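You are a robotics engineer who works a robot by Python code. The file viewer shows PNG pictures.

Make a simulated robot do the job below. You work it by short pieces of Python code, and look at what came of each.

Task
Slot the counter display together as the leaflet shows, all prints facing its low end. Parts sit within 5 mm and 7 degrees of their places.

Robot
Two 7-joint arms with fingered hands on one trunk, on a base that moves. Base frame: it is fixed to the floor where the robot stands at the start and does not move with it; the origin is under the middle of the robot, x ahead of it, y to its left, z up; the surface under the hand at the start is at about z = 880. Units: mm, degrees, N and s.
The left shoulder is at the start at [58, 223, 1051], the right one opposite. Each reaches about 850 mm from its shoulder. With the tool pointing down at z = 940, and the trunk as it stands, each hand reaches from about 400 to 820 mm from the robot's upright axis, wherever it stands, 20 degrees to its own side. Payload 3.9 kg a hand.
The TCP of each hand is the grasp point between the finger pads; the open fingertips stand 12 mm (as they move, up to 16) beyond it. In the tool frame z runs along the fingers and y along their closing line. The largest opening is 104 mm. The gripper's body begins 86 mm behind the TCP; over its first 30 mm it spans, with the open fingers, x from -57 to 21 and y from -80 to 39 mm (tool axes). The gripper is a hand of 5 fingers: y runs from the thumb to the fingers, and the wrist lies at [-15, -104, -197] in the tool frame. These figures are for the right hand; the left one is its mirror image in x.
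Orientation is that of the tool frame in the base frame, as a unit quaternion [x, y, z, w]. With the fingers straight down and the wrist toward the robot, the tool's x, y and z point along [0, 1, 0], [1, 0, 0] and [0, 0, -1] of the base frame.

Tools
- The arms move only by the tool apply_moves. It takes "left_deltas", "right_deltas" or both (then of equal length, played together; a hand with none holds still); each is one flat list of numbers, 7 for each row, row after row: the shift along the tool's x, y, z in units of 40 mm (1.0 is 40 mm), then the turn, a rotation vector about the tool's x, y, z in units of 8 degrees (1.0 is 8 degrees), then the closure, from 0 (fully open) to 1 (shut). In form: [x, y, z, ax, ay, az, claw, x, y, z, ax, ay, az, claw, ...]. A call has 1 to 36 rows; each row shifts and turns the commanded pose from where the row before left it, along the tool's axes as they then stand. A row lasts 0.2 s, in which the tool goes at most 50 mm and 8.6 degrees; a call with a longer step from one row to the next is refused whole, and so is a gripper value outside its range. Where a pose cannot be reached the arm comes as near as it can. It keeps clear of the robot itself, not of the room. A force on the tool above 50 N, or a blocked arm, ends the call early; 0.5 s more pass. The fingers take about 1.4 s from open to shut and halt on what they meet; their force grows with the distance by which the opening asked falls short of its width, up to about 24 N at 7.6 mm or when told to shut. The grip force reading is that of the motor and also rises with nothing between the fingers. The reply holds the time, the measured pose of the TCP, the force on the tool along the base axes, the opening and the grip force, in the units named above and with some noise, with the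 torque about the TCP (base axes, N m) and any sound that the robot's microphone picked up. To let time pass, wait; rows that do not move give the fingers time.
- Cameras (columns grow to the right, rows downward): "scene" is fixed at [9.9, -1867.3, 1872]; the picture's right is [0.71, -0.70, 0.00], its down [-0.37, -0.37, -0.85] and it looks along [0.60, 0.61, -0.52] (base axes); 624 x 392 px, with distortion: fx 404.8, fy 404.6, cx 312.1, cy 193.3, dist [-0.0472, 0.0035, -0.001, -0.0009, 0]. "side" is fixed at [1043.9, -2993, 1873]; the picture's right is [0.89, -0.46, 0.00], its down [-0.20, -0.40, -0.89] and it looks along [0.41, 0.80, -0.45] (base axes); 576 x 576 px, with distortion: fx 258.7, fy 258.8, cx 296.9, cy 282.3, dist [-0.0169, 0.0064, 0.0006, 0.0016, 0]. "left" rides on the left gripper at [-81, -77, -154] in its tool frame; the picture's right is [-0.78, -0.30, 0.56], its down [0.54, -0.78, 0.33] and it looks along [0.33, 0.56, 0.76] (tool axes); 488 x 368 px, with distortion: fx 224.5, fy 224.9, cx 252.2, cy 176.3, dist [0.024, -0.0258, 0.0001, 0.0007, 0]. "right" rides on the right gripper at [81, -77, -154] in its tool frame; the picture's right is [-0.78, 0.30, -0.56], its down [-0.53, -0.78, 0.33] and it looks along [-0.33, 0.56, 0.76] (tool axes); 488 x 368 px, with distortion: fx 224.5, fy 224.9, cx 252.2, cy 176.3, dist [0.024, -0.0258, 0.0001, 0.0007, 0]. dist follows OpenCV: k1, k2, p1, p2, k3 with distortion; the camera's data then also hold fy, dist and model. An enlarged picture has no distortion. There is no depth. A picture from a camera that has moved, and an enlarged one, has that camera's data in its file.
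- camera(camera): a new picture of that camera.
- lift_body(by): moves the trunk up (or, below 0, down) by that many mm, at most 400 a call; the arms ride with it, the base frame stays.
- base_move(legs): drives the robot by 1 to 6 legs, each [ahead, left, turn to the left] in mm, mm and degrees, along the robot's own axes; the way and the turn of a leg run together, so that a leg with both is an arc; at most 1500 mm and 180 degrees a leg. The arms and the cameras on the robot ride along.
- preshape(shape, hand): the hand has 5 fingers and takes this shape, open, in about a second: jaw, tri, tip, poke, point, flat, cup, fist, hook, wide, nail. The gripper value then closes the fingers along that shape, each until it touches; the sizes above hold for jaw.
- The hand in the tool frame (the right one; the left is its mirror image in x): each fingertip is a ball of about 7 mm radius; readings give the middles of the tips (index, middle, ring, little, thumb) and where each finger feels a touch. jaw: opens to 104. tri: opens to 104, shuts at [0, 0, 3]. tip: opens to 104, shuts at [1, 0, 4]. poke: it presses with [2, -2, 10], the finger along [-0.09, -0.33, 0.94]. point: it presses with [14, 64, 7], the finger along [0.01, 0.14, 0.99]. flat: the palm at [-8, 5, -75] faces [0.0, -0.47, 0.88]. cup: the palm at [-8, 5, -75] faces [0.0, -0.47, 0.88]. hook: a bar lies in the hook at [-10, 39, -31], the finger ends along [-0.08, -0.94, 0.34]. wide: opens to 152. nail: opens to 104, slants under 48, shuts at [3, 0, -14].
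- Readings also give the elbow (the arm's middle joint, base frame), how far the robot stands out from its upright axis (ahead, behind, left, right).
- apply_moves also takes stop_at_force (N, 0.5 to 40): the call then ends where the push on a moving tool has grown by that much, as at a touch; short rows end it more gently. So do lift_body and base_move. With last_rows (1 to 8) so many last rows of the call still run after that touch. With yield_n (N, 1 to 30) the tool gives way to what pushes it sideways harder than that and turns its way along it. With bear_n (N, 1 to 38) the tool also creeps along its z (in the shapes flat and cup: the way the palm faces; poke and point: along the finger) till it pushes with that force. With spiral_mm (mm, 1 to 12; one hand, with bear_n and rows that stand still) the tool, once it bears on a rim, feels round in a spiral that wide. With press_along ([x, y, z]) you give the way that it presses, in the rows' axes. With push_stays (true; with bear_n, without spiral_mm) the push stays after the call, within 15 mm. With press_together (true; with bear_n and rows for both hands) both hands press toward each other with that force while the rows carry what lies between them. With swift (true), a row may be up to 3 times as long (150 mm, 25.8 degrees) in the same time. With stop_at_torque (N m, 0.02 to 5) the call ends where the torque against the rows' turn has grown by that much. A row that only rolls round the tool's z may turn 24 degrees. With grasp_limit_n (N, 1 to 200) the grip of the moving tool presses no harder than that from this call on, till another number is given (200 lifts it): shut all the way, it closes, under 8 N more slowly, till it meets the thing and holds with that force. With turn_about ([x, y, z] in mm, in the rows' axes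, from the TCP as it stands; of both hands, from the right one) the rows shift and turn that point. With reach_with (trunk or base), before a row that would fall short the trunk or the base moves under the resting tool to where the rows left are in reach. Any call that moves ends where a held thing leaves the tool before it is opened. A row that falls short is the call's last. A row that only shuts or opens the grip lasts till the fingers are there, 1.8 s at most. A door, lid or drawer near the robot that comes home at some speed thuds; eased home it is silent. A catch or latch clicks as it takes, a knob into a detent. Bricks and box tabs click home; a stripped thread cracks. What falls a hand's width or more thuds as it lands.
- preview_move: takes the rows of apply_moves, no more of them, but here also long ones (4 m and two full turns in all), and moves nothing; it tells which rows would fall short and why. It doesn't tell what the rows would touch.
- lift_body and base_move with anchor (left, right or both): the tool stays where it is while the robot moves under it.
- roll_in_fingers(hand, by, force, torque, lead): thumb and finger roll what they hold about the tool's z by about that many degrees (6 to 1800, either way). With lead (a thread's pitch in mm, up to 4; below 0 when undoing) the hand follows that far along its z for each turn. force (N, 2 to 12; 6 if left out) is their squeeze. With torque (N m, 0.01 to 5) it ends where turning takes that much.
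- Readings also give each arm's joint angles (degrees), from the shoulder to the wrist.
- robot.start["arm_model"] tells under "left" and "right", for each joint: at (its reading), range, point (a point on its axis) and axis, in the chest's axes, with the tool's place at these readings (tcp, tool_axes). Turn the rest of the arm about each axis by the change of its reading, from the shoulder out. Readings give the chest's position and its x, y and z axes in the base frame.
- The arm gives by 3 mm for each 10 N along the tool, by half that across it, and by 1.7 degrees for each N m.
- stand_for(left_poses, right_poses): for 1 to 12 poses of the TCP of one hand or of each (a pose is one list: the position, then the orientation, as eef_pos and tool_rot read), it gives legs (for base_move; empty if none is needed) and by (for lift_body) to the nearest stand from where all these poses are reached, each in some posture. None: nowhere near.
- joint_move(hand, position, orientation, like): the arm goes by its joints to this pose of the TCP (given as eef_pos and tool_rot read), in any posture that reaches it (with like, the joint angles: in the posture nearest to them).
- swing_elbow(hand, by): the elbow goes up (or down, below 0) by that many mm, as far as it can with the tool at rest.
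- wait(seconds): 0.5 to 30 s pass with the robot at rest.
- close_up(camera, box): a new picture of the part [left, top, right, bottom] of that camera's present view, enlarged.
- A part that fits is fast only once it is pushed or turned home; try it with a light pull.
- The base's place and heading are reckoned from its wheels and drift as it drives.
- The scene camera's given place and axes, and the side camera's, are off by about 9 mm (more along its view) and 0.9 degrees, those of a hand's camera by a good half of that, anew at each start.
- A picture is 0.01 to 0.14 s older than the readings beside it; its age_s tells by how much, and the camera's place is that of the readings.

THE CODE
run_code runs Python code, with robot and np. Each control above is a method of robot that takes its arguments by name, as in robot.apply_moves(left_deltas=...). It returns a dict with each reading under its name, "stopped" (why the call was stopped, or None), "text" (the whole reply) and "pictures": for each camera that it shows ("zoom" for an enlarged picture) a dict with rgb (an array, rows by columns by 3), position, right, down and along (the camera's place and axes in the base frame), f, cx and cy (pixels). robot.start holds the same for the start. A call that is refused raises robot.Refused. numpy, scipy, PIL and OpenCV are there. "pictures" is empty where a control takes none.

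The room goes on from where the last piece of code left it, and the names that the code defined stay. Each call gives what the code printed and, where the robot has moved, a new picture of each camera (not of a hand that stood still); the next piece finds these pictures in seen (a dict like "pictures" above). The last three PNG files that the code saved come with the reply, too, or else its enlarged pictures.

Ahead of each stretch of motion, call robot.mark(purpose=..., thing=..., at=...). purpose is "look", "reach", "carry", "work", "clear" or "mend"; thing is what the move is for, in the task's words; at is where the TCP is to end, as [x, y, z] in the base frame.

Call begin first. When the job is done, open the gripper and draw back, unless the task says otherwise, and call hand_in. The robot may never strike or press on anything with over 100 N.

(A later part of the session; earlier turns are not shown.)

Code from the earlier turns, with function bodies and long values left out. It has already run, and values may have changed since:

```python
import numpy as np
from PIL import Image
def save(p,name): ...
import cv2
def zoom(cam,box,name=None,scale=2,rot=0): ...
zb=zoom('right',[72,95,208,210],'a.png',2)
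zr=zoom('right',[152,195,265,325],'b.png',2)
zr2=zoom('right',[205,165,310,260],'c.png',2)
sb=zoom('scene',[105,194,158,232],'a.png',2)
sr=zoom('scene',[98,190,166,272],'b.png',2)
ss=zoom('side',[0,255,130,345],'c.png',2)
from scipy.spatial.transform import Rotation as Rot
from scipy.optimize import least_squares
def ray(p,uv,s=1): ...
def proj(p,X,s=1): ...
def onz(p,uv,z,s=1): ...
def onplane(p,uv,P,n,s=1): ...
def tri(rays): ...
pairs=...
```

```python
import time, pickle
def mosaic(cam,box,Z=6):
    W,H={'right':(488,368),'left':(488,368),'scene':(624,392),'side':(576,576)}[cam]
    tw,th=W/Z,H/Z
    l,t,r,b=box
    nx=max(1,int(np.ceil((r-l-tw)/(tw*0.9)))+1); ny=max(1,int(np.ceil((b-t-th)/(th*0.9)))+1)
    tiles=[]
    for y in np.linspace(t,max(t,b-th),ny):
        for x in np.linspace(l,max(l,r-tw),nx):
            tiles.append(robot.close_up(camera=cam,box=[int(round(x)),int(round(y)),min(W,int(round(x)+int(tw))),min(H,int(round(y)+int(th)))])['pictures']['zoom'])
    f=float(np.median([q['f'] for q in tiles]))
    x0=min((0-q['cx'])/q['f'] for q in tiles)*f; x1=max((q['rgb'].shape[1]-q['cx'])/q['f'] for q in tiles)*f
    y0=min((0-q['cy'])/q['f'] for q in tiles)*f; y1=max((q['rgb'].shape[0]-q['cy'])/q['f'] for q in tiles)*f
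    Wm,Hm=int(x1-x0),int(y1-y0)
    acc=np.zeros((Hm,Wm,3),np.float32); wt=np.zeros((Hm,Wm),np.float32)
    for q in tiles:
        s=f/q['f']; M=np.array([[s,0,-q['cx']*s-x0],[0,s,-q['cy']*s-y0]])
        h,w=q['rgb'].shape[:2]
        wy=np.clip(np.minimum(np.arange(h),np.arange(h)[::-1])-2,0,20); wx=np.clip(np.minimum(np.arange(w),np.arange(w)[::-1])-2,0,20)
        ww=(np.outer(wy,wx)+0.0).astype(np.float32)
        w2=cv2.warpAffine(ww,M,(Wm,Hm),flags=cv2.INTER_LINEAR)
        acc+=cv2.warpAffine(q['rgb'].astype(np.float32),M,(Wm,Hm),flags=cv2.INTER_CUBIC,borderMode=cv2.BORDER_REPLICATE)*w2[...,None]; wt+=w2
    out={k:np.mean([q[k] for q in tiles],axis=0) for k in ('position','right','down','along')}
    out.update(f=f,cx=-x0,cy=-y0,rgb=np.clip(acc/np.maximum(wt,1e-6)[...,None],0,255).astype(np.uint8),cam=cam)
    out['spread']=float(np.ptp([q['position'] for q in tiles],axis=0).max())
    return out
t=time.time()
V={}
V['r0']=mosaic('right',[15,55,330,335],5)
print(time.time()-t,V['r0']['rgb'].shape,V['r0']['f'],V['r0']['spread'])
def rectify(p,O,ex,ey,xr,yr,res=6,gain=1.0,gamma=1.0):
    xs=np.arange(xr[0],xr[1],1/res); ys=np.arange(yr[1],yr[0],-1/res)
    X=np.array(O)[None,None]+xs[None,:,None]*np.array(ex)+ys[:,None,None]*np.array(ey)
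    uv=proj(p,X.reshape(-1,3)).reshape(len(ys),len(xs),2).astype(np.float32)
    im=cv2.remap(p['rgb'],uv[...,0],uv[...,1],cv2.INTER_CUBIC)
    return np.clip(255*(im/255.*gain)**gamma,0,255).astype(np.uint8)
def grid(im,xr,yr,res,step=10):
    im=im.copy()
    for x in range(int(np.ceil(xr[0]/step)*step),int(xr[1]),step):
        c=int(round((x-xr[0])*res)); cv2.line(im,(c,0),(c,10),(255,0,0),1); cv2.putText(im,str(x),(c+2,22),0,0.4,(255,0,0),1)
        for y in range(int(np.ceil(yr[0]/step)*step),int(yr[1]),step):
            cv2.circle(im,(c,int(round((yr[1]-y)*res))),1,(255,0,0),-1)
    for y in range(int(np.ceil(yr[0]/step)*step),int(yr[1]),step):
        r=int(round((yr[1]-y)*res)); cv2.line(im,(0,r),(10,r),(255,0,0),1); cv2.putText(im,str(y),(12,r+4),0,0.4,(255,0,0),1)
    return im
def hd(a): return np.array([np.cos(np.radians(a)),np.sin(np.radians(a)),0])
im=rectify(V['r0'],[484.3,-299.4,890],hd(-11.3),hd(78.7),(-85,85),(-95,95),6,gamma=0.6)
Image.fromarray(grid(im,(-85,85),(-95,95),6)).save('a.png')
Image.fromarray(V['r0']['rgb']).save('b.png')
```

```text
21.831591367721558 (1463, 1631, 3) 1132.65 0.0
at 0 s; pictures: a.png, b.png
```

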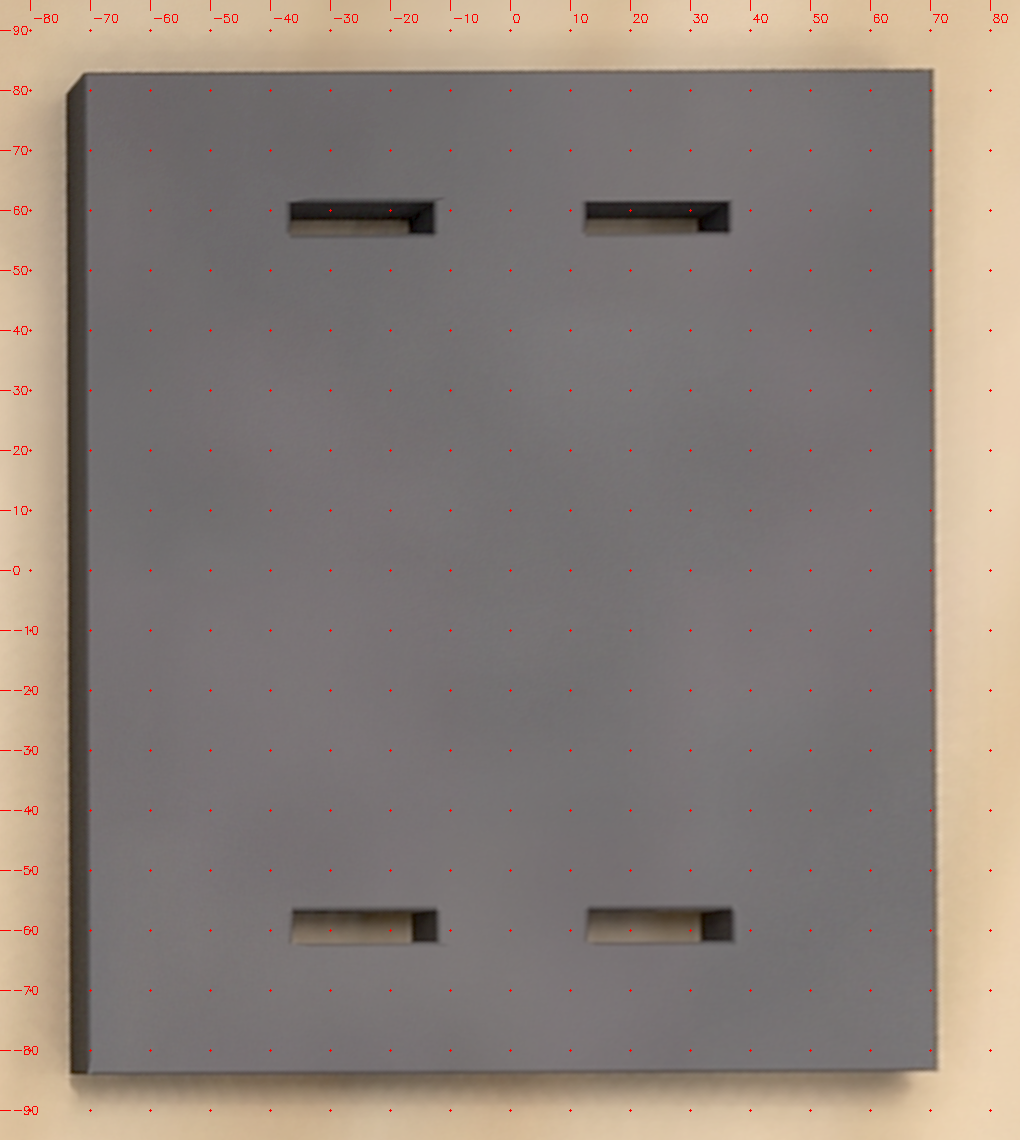

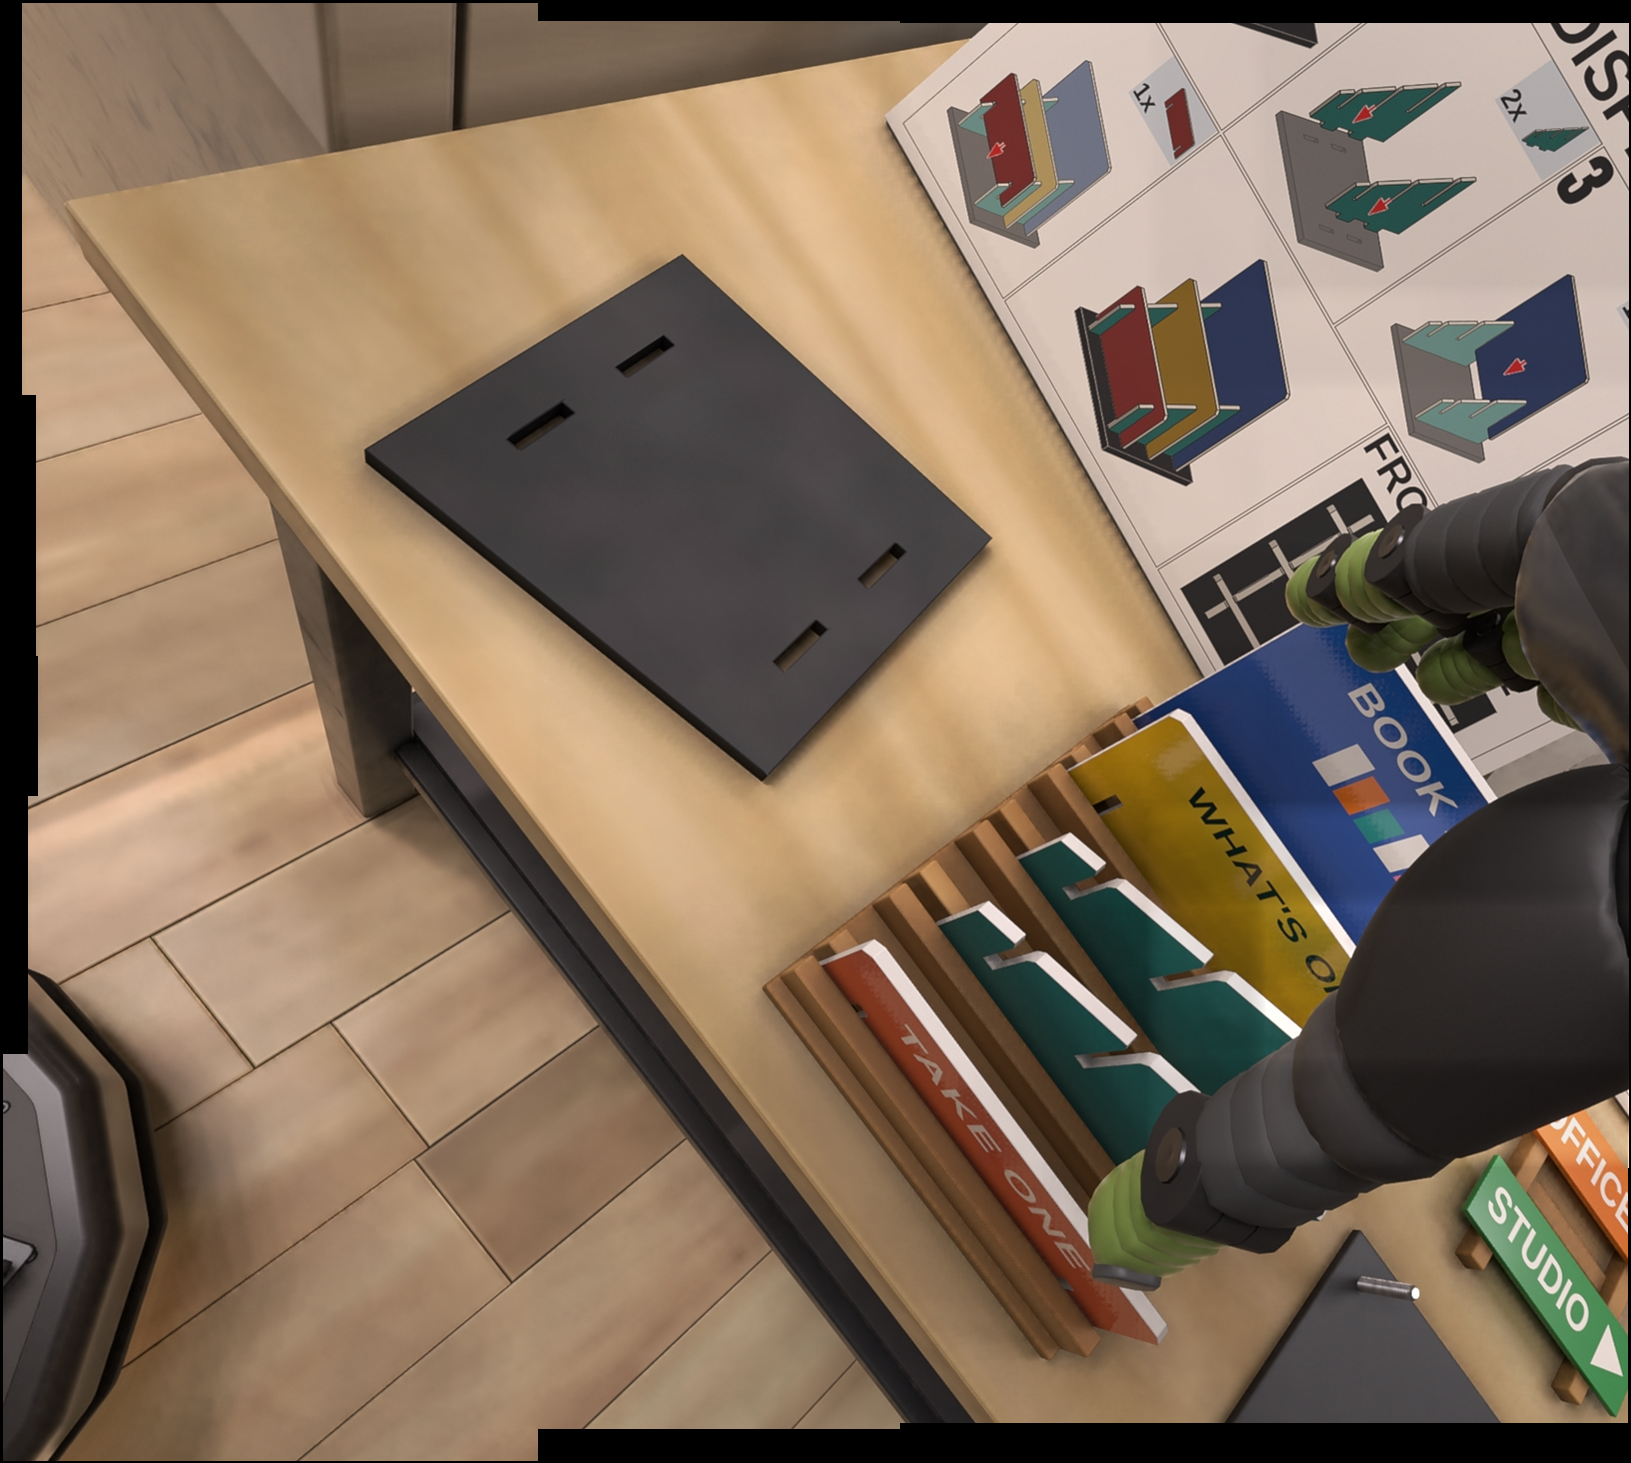

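```python
V['l0']=mosaic('left',[395,0,488,300],5)
V['s0']=mosaic('scene',[95,190,170,275],6)
Image.fromarray(V['l0']['rgb']).save('a.png')
im=Image.fromarray(V['s0']['rgb']); print(im.size); im.resize((im.width*2,im.height*2),Image.LANCZOS).save('b.png')
z=zoom('side',[40,215,115,275],'c.png',2)
```

```text
(624, 506)
at 0 s; pictures: a.png, b.png, c.png
```

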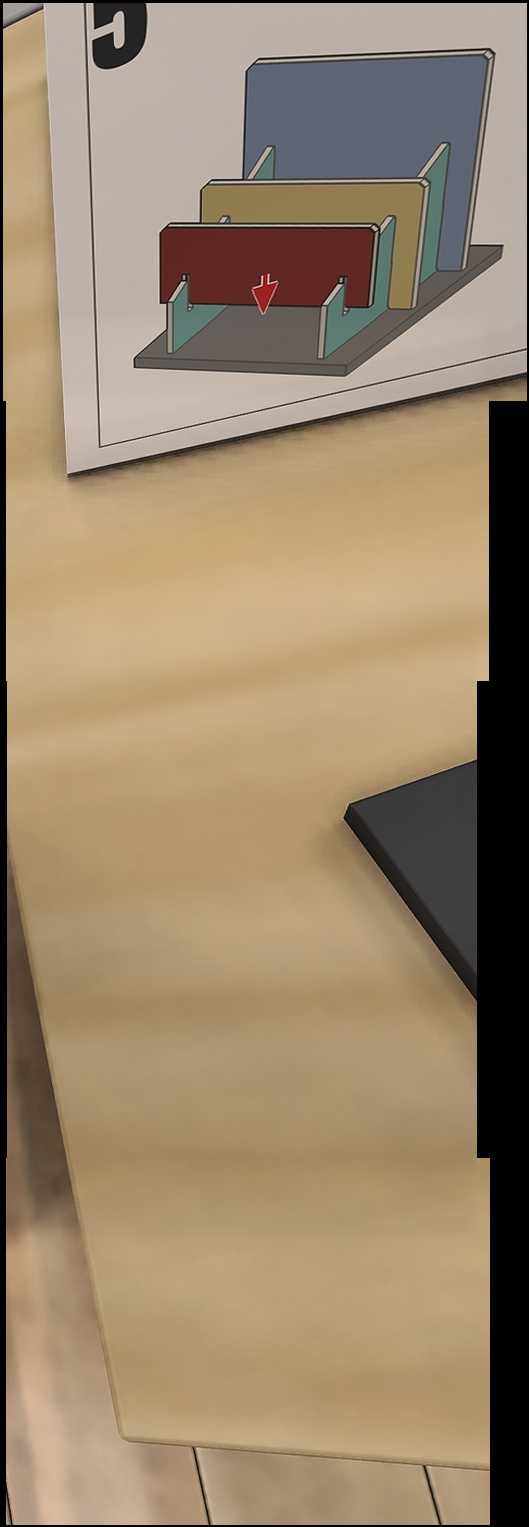

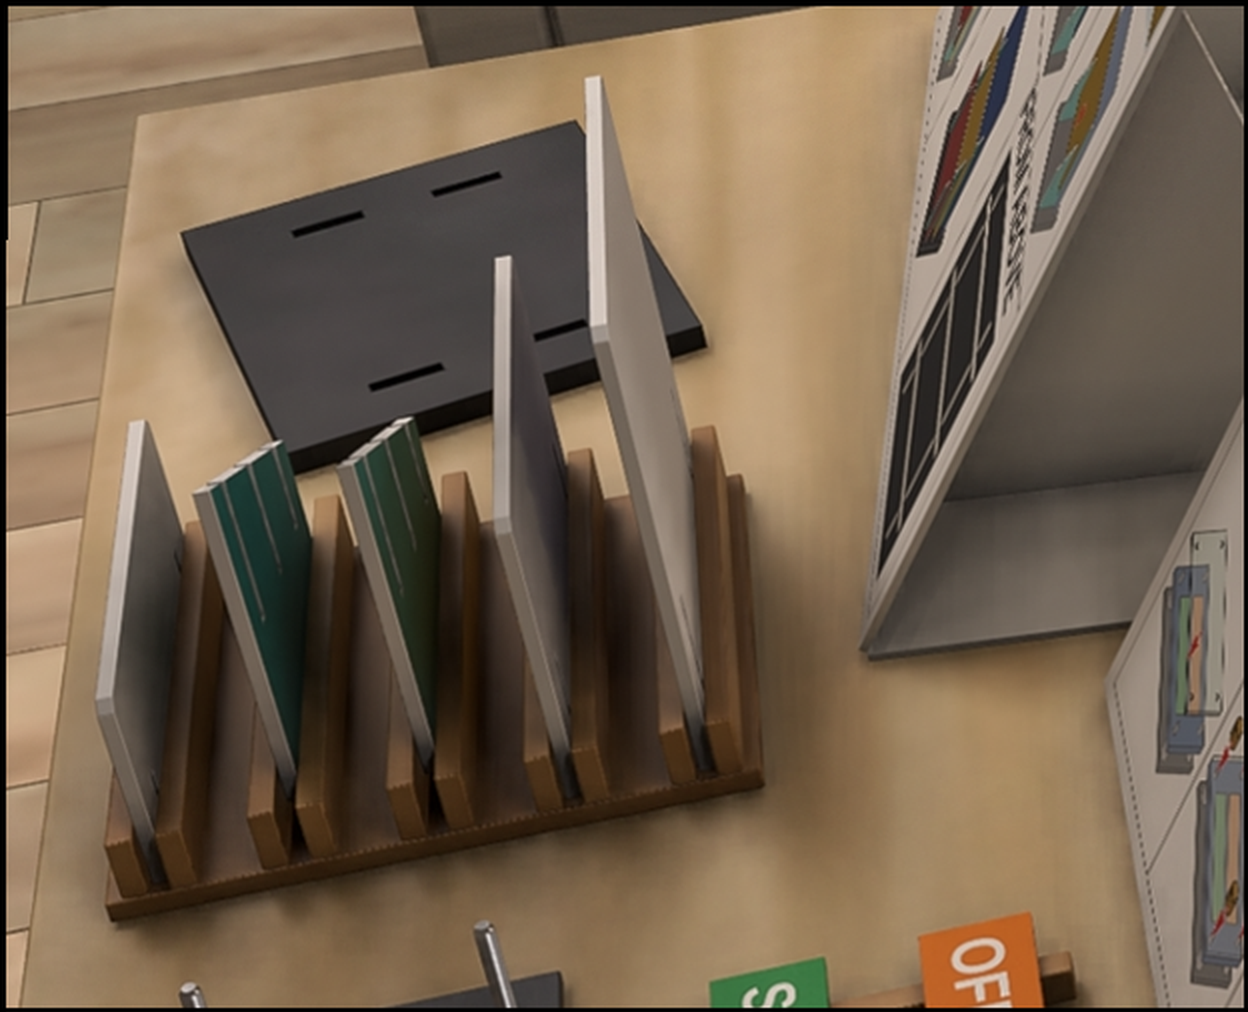

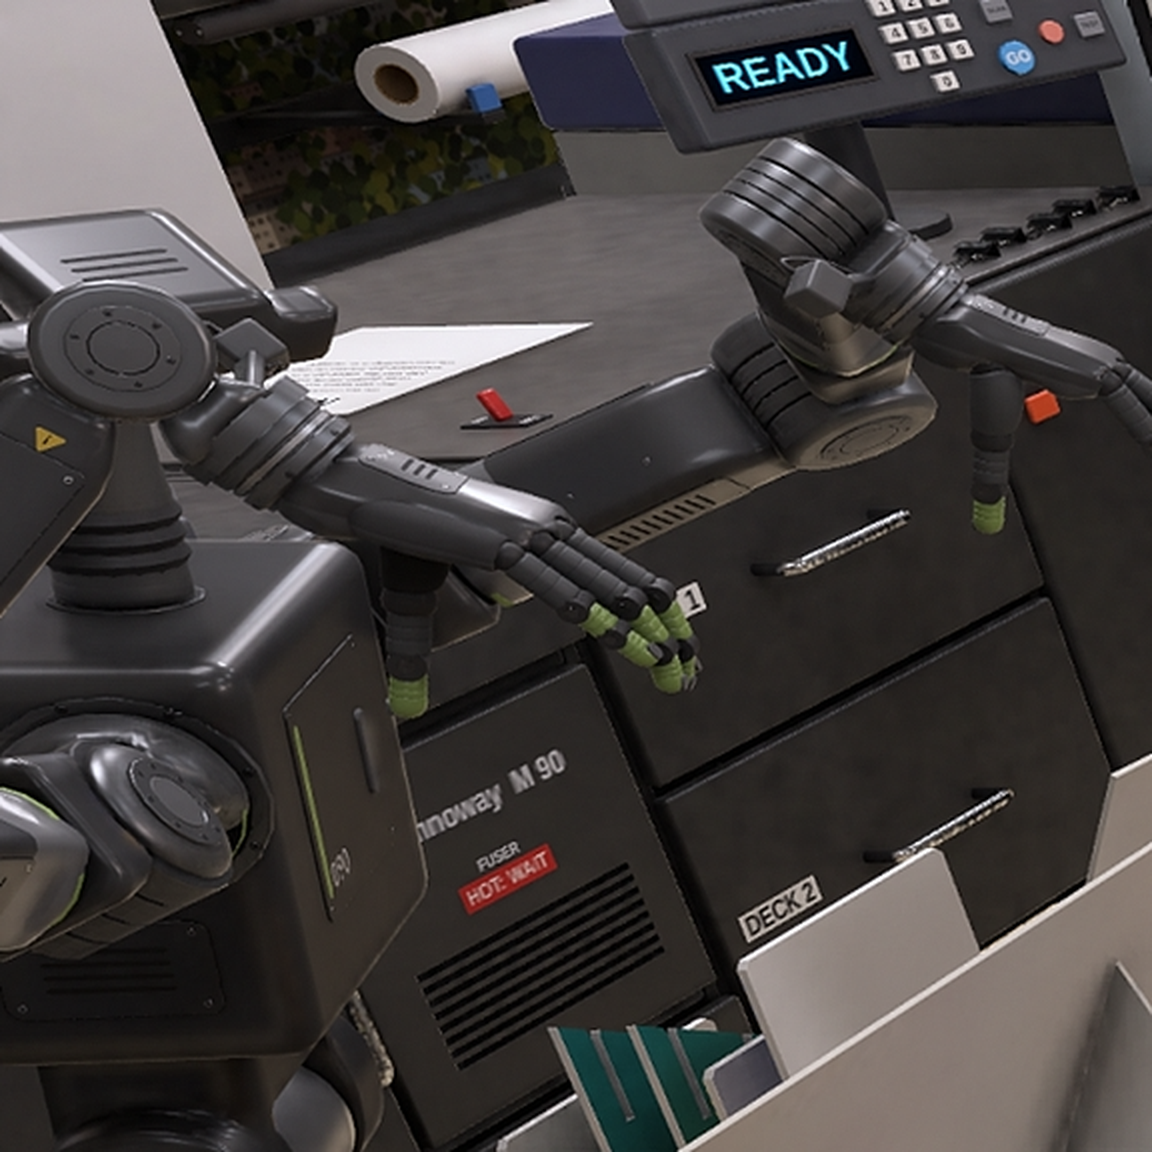

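```python
print(proj(V['l0'],[[569.5,-231.5,890],[431,-204,890]]))
obs=[
('tc',[('r0',(67,204),1),('l0',(121,1439),1),('s0',(138,115),2)]),
('A',[('r0',(366,448),1),('s0',(181,232),2)]),
('B',[('r0',(682,254),1),('s0',(577,121),2),('l0',(350,804),1)]),
('C',[('r0',(992,538),1),('s0',(702,326),2)]),
('s1',[('r0',(540.5,425.5),1),('s0',(328,224),2)]),
('s2',[('r0',(644.5,356.5),1),('s0',(466,184),2)]),
('s3',[('r0',(800,645),1),('s0',(406,377),2)]),
('lf',[('r0',(904,121),1),('l0',(100,446),1)]),
('lc',[('r0',(886,116),1),('l0',(67,474),1)]),
('redL',[('r0',(874,941),1),('s0',(138,422),2)]),
('redR',[('r0',(1163,1329),1),('s0',(104,698),2)]),
('g1low',[('r0',(986,903),1),('s0',(276,441),2)]),
('g2low',[('r0',(1067,834),1),('s0',(407,418),2)]),
('yelL',[('r0',(1184,713),1),('s0',(503,257),2)]),
('rackFR',[('r0',(1047,1358),1),('s0',(107,906),2)]),
]
def corr(p,d):
    R=Rot.from_rotvec(np.radians(d[3:6])).as_matrix()
    q=dict(p); q['position']=np.array(p['position'])+d[:3]
    for k in('right','down','along'): q[k]=R@np.array(p[k])
    return q
cams=['r0','l0','s0']
X0=np.array([tri([ray(V[c],uv,s) for c,uv,s in o])[0] for n,o in obs])
sig={'r0':[3,3,3,.3,.3,.3],'l0':[3,3,3,.3,.3,.3],'s0':[6,6,6,.55,.55,.55]}
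def res(x):
    C={c:corr(V[c],x[6*i:6*i+6]) for i,c in enumerate(cams)}
    X=x[18:].reshape(-1,3); r=[]
    for (n,o),P in zip(obs,X):
        for c,uv,s in o: r+=list((proj(C[c],P,s)[0]-uv)/1.5)
    for i,c in enumerate(cams): r+=list(x[6*i:6*i+6]/sig[c])
    z=X[1:7,2]; r+=list((z-z.mean())/0.2)
    return np.array(r)
s=least_squares(res,np.r_[np.zeros(18),X0.ravel()])
print(s.cost); print(s.x[:18].reshape(3,6).round(2))
for (n,o),P in zip(obs,s.x[18:].reshape(-1,3)): print(n,P)
C0={c:corr(V[c],s.x[6*i:6*i+6]) for i,c in enumerate(cams)}
```

```text
[[ 390.1  779.7]
 [ 794.  1322.7]]
12.605314916441673
[[-2.9  2.6  5.   0.3 -0.1  0.5]
 [ 3.3 -2.9 -5.4 -0.1 -0.1  0. ]
 [-1.4  1.4  1.5 -0.1 -0.5 -0.5]]
tc [456.  -83.4 879.9]
A [ 430.6 -195.7  889.9]
B [ 571.3 -222.5  889.9]
C [ 539.7 -388.8  889.8]
s1 [ 471.5 -228.5  889.9]
s2 [ 520.3 -237.8  889.9]
s3 [ 449.4 -346.1  889.9]
lf [ 711.  -250.7  892.9]
lc [ 714.1 -241.7  885. ]
redL [ 347.1 -411.7  956.3]
redR [ 281.9 -551.4  958. ]
g1low [ 377.3 -441.4  948.1]
g2low [ 413.7 -458.   947.5]
yelL [ 454.7 -463.7  995.2]
rackFR [ 264.3 -551.5  886.4]
at 0 s; pictures: none, as the robot has not moved
```

```python
nR=hd(-25); tR=hd(65); EZ=np.array([0,0,1.])
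Rc=np.array([314.5,-481.6,0])
ims=[]
for k,off,cam in((1,-2.5,'r0'),(2,-2.5,'r0'),(1,2.5,'s0')):
    O=Rc+nR*(40*k+off)+EZ*880
    im=rectify(C0[cam],O,-tR,EZ,(-85,85),(0,150),4,gamma=0.7)
    ims.append(grid(im,(-85,85),(0,150),4))
Image.fromarray(np.hstack(ims)).save('a.png')
ims=[]
for k,off,cam in((0,-2.5,'r0'),(3,-2.5,'r0'),(4,-2.5,'r0')):
    O=Rc+nR*(40*k+off)+EZ*880
    im=rectify(C0[cam],O,-tR,EZ,(-90,90),(0,200),3.5,gamma=0.7)
    ims.append(grid(im,(-90,90),(0,200),3.5))
Image.fromarray(np.hstack(ims)).save('b.png')
z=zoom('right',[255,45,320,100],'c.png',2,rot=60)
```

```text
at 0 s; pictures: b.png, c.png
```

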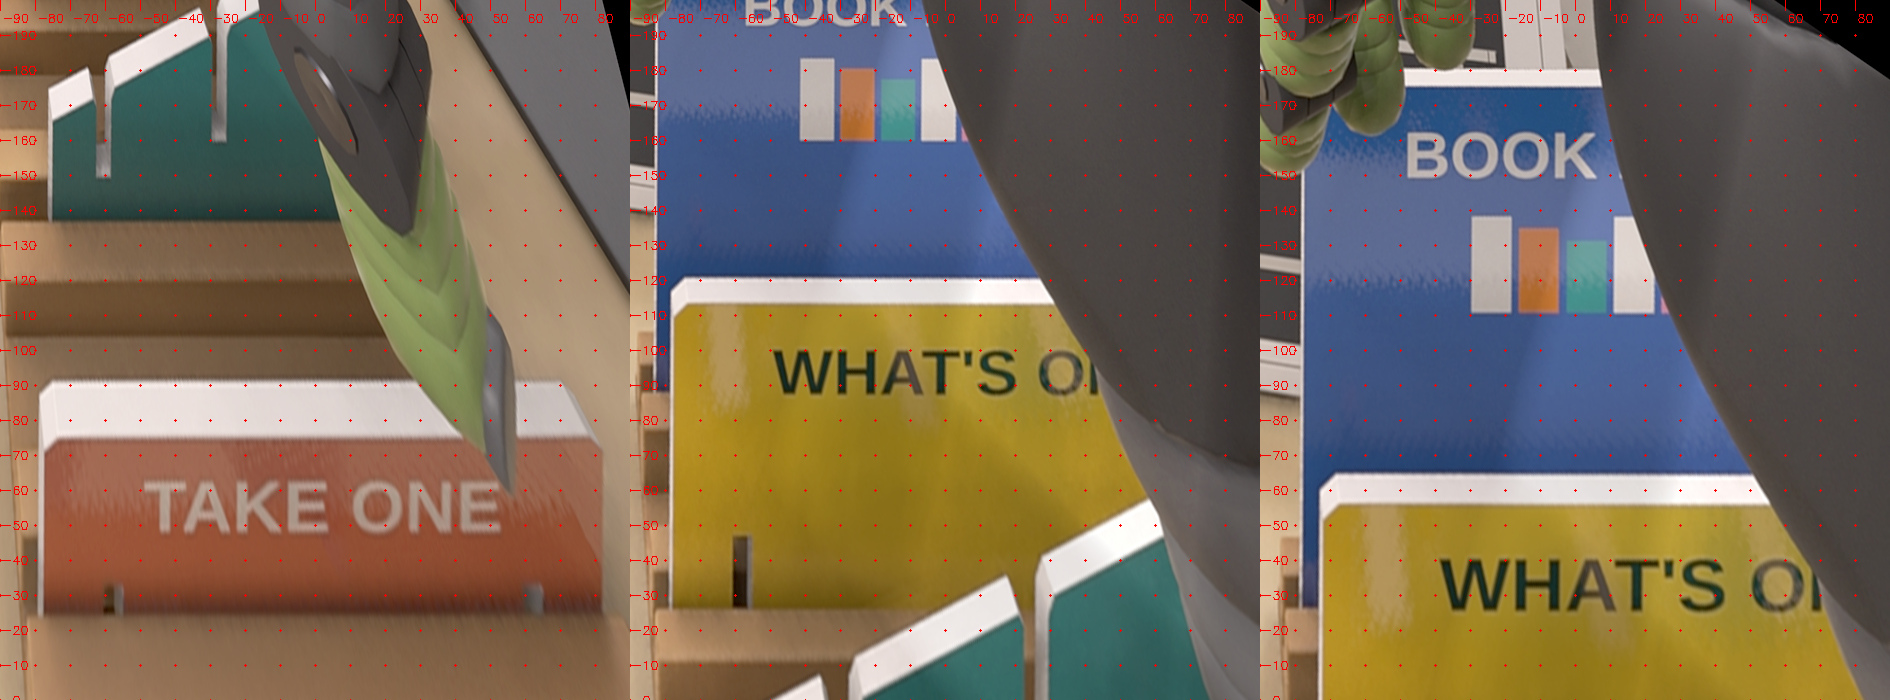

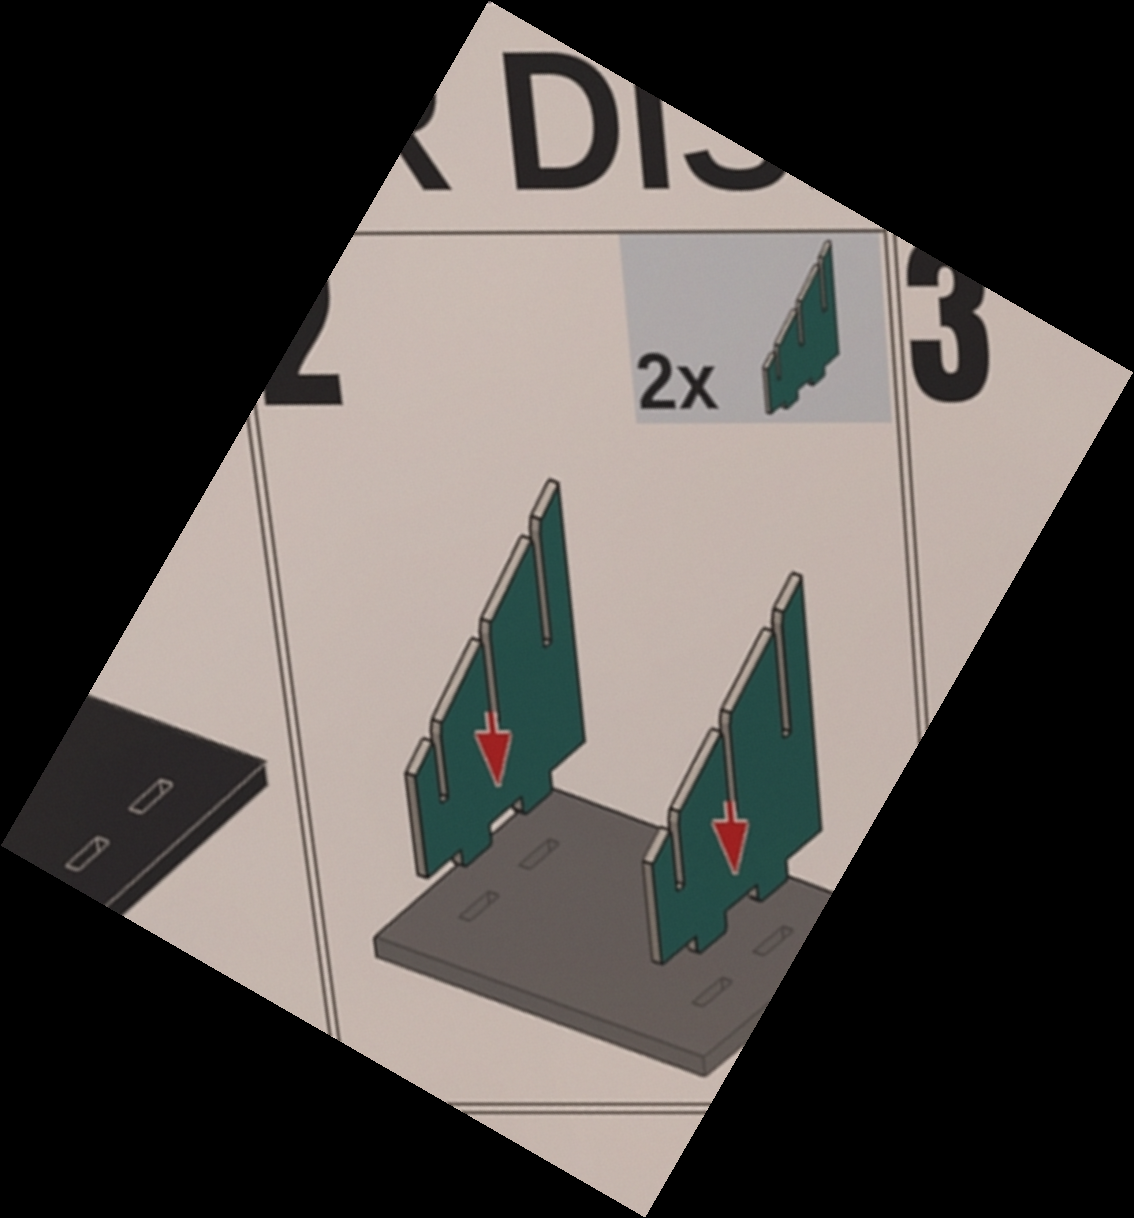

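View /workdir/runs/start0/a.png

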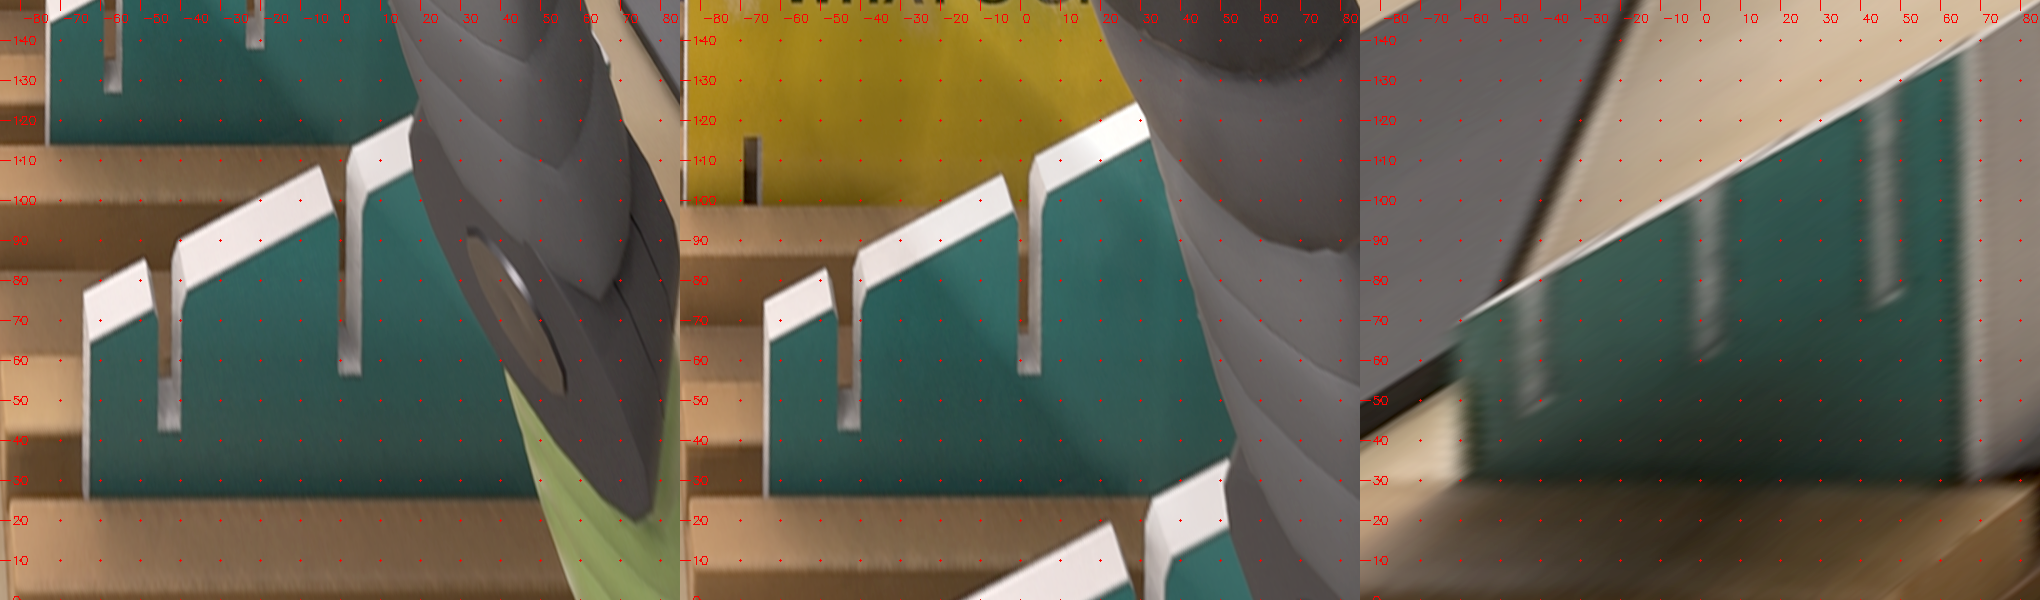

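```python
def Rtool(h,tilt_y=0,tilt_x=0):
    R=np.column_stack([hd(h+90),hd(h),[0,0,-1]])
    return R@Rot.from_euler('y',tilt_y,degrees=True).as_matrix()@Rot.from_euler('x',tilt_x,degrees=True).as_matrix()
def pose(r,hand='right'):
    return np.array(r[hand+'_eef_pos'],float),Rot.from_quat(r[hand+'_tool_rot']).as_matrix()
def to_rows(p0,R0,seq):
    rows=[];p,R=p0,R0
    for q,Q,g in seq:
        rows+=list(R.T@(q-p)/40)+list(np.degrees(Rot.from_matrix(R.T@Q).as_rotvec())/8)+[float(np.clip(g,0,1))]
        p,R=q,Q
    return [float(x) for x in rows]
def ang(R0,R1): return np.degrees(Rot.from_matrix(R0.T@R1).magnitude())
def slerp(R0,R1,s): return R0@Rot.from_rotvec(Rot.from_matrix(R0.T@R1).as_rotvec()*s).as_matrix()
S=robot.start
p0,R0=pose(S)
print(p0,R0.round(4))
G1=Rc+nR*40-tR*17+EZ*970
Pc=np.array([485.2,-292.3,890]); hP=-10.9
tests={'g1':(G1,Rtool(-25)),'placeL':(Pc+hd(hP+90)*60+hd(hP)*15+EZ*75,Rtool(hP+90)),'placeR':(Pc-hd(hP+90)*60+hd(hP)*15+EZ*75,Rtool(hP+90)),
 'blue':(Rc+nR*160+EZ*1040,Rtool(-25)),'blueUp':(Pc+hd(hP)*45+EZ*290,Rtool(hP)),'bluePl':(Pc+hd(hP)*45+EZ*155,Rtool(hP)),'red':(Rc+EZ*942,Rtool(-25)),'redPl':(Pc-hd(hP)*45+EZ*55,Rtool(hP))}
for k,(q,Q) in tests.items():
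    r=robot.preview_move(right_deltas=to_rows(p0,R0,[(q,Q,0.7)]))
    print(k,q,r['text'])
print(r.keys())
```

```text
[ 340.6 -418.6 1162.8] [[ 0.  1. -0.]
 [ 1. -0.  0.]
 [-0. -0. -1.]]
g1 [ 343.6 -513.9  970. ] every row is in reach
right fingertips at the last pose, as now bent (base frame): [[398.0, -532.0, 968.0], [392.0, -547.0, 967.0], [384.0, -563.0, 971.0], [376.0, -576.0, 990.0], [289.0, -488.0, 969.0]]
placeL [ 511.3 -236.2  965. ] every row is in reach
right fingertips at the last pose, as now bent (base frame): [[515.0, -177.0, 964.0], [532.0, -179.0, 963.0], [549.0, -182.0, 967.0], [563.0, -187.0, 986.0], [499.0, -293.0, 965.0]]
placeR [ 488.6 -354.1  965. ] every row is in reach
right fingertips at the last pose, as now bent (base frame): [[493.0, -294.0, 964.0], [509.0, -297.0, 963.0], [526.0, -300.0, 967.0], [540.0, -305.0, 986.0], [476.0, -410.0, 965.0]]
blue [ 459.5 -549.2 1040. ] every row is in reach
right fingertips at the last pose, as now bent (base frame): [[514.0, -567.0, 1039.0], [507.0, -583.0, 1038.0], [500.0, -598.0, 1042.0], [492.0, -611.0, 1061.0], [405.0, -523.0, 1039.0]]
blueUp [ 529.4 -300.8 1180. ] every row is in reach
right fingertips at the last pose, as now bent (base frame): [[586.0, -304.0, 1179.0], [583.0, -321.0, 1178.0], [580.0, -338.0, 1182.0], [575.0, -352.0, 1201.0], [470.0, -288.0, 1179.0]]
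bluePl [ 529.4 -300.8 1045. ] every row is in reach
right fingertips at the last pose, as now bent (base frame): [[586.0, -304.0, 1044.0], [584.0, -321.0, 1043.0], [581.0, -338.0, 1047.0], [576.0, -352.0, 1066.0], [470.0, -288.0, 1044.0]]
red [ 314.5 -481.6  942. ] every row is in reach
right fingertips at the last pose, as now bent (base frame): [[369.0, -499.0, 940.0], [363.0, -515.0, 939.0], [355.0, -531.0, 943.0], [347.0, -543.0, 962.0], [260.0, -455.0, 941.0]]
redPl [ 441.  -283.8  945. ] every row is in reach
right fingertips at the last pose, as now bent (base frame): [[498.0, -287.0, 944.0], [496.0, -304.0, 943.0], [493.0, -321.0, 947.0], [488.0, -335.0, 966.0], [382.0, -271.0, 944.0]]
dict_keys(['stopped', 'text', 'every row is in reach', 'right fingertips at the last pose, as now bent (base frame)', 'pictures'])
at 0 s; pictures: scene, side
```

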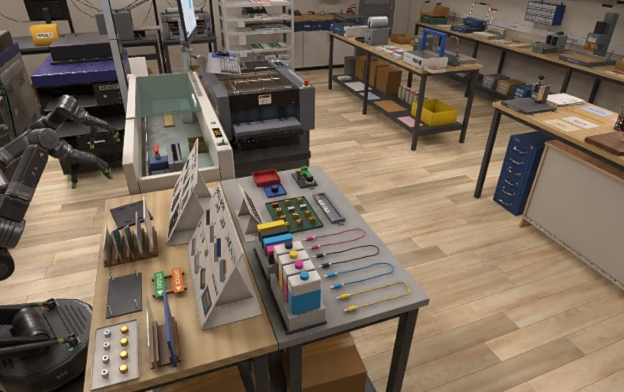

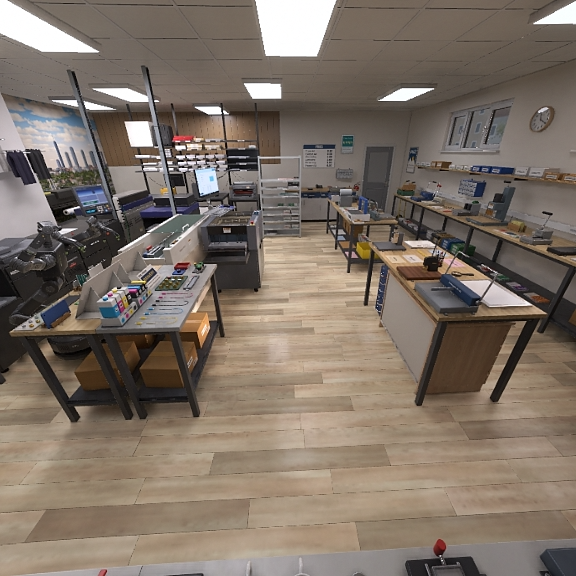

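```python
from scipy.interpolate import CubicSpline, PchipInterpolator
class St: pass
st=St(); st.p,st.R=p0.copy(),Rtool(0); st.g=0.0; st.last=S
LOG=[]
def brief(r,hand='right'):
    p,R=pose(r,hand)
    print('t',r['clock'],'stopped',r['stopped'],'| p',p,'cmd',st.p,'dR',np.degrees(Rot.from_matrix(R@st.R.T).as_rotvec()).round(2).tolist(),
      '| F',r[hand+'_wrist_force'],'T',r[hand+'_torque'],'| open',r[hand+'_opening'],'grip',r[hand+'_grasp_force'])
def ease(n):
    t=np.arange(1,n+1)/n
    return 0.5*(t*t*(3-2*t))+0.5*t if n>2 else t
def line(q,Q=None,g=None,n=None,step=30,rstep=6):
    Q=st.R if Q is None else Q; g=st.g if g is None else g
    if n is None: n=int(max(1,np.ceil(np.linalg.norm(q-st.p)/step),np.ceil(ang(st.R,Q)/rstep)))
    return [(st.p+(q-st.p)*s,slerp(st.R,Q,s),st.g+(g-st.g)*min(1,(i+1)/max(1,n-1))) for i,s in enumerate(ease(n))]
def run(seq,**kw):
    r=robot.apply_moves(right_deltas=to_rows(st.p,st.R,seq),**kw)
    st.p,st.R,st.g=np.array(seq[-1][0],float),seq[-1][1],seq[-1][2]
    st.last=r; LOG.append(r); brief(r)
    return r
pre=G1.copy(); pre[2]=1035
robot.mark(purpose='reach',thing='first green side panel',at=G1.tolist())
r=run(line(pre,Rtool(-25),0.77,n=7))
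print(r['text'])
```

```text
t 2.7 stopped None | p [ 339.8 -513.3 1035.3] cmd [ 343.6 -513.9 1035. ] dR [0.04, 0.16, 0.35] | F [-0.3, -0.7, 0.9] T [0.02, 0.02, 0.01] | open 22.5 grip 0.1
clock: 2.7
left_eef_pos: [538.6, -3.3, 1116.2]
left_tool_rot: [0.707, 0.708, 0.0, -0.001]
left_wrist_force: [0.5, -0.6, 0.4]
left_torque: [-0.02, 0.01, -0.01]
left_opening: 103.3
left_grasp_force: 0.1
left_shape: jaw
left_fingertips: [[-5.3, 57.9, 2.8], [11.1, 58.6, 4.3], [28.2, 59.9, -0.3], [42.6, 57.5, -18.9], [-0.2, -59.1, 2.0]]
left_joint angles: [117.3, 10.3, -63.7, 81.4, 66.6, -108.2, 63.0]
left_elbow: [364.7, 262.7, 1158.0]
right_eef_pos: [339.8, -513.3, 1035.3]
right_tool_rot: [0.842, 0.54, -0.001, -0.001]
right_wrist_force: [-0.3, -0.7, 0.9]
right_torque: [0.02, 0.02, 0.01]
right_opening: 22.5
right_grasp_force: 0.1
right_shape: jaw
right_fingertips: [[4.8, 16.7, 4.1], [-11.8, 18.3, 4.5], [-26.8, 18.6, 0.7], [-44.2, 20.5, -12.3], [0.1, -16.9, 2.6]]
right_joint angles: [12.8, 76.3, 50.5, 117.0, 72.1, -115.3, 31.3]
right_elbow: [74.3, -542.6, 988.1]
right joints allow a turn about the tool's z of: [20.0, -180.0]
trunk travel left (down, up): [-175.0, 216.0]
robot x, y, heading: [-1.8, 0.8, -0.1]
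stands out: [614.0, 424.0, 336.0, 612.0]
chest position: [20.4, -2.3, 1056.1]
chest axes: [[0.9855, 0.0004, -0.1695], [0.0, 1.0, 0.0021], [0.1695, -0.0021, 0.9855]]
at 3 s; pictures: scene, right, side
```

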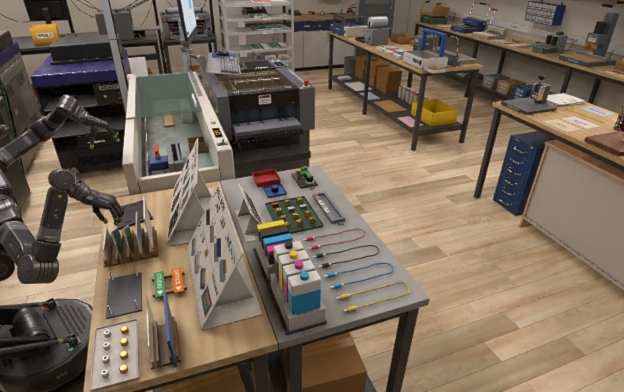

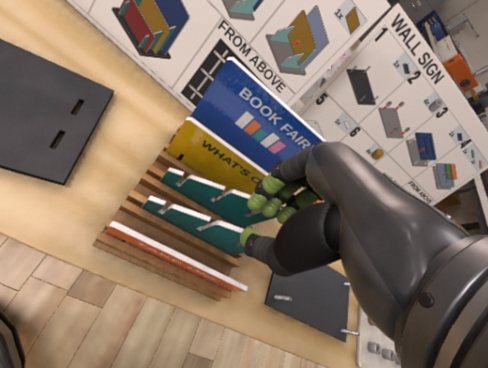

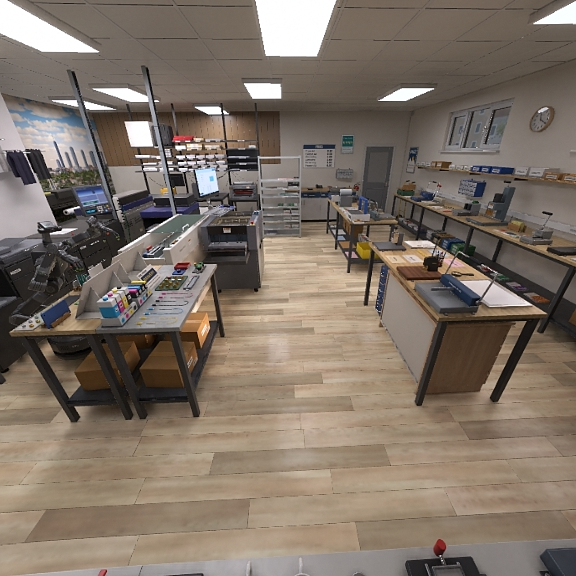

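```python
def snap(key,box,Z=5,cam='right'):
    V[key]=mosaic(cam,box,Z)
    if cam=='right':
        V[key]['tp'],V[key]['tR']=pose(st.last)
    return V[key]
m=snap('r1',[0,0,345,310],5)
Image.fromarray(m['rgb']).save('a.png')
V['s1']=mosaic('scene',[60,165,170,275],6)
im=Image.fromarray(V['s1']['rgb']); print(im.size); im.resize((im.width*2,im.height*2),Image.LANCZOS).save('b.png')
for k in('r0','r1'):
    if k=='r0': V[k]['tp'],V[k]['tR']=pose(S)
    m=V[k]; print(m['tR'].T@(m['position']-m['tp']),(m['tR'].T@np.column_stack([m['right'],m['down'],m['along']])).round(4).tolist())
```

```text
(661, 653)
[  80.7  -79.1 -154.2] [[-0.7763, -0.5354, -0.3329], [0.2957, -0.7755, 0.5578], [-0.5568, 0.3346, 0.7602]]
[  82.   -77.7 -153.9] [[-0.7757, -0.5354, -0.3338], [0.2956, -0.7759, 0.5576], [-0.5575, 0.3339, 0.7601]]
at 3 s; pictures: a.png, b.png
```

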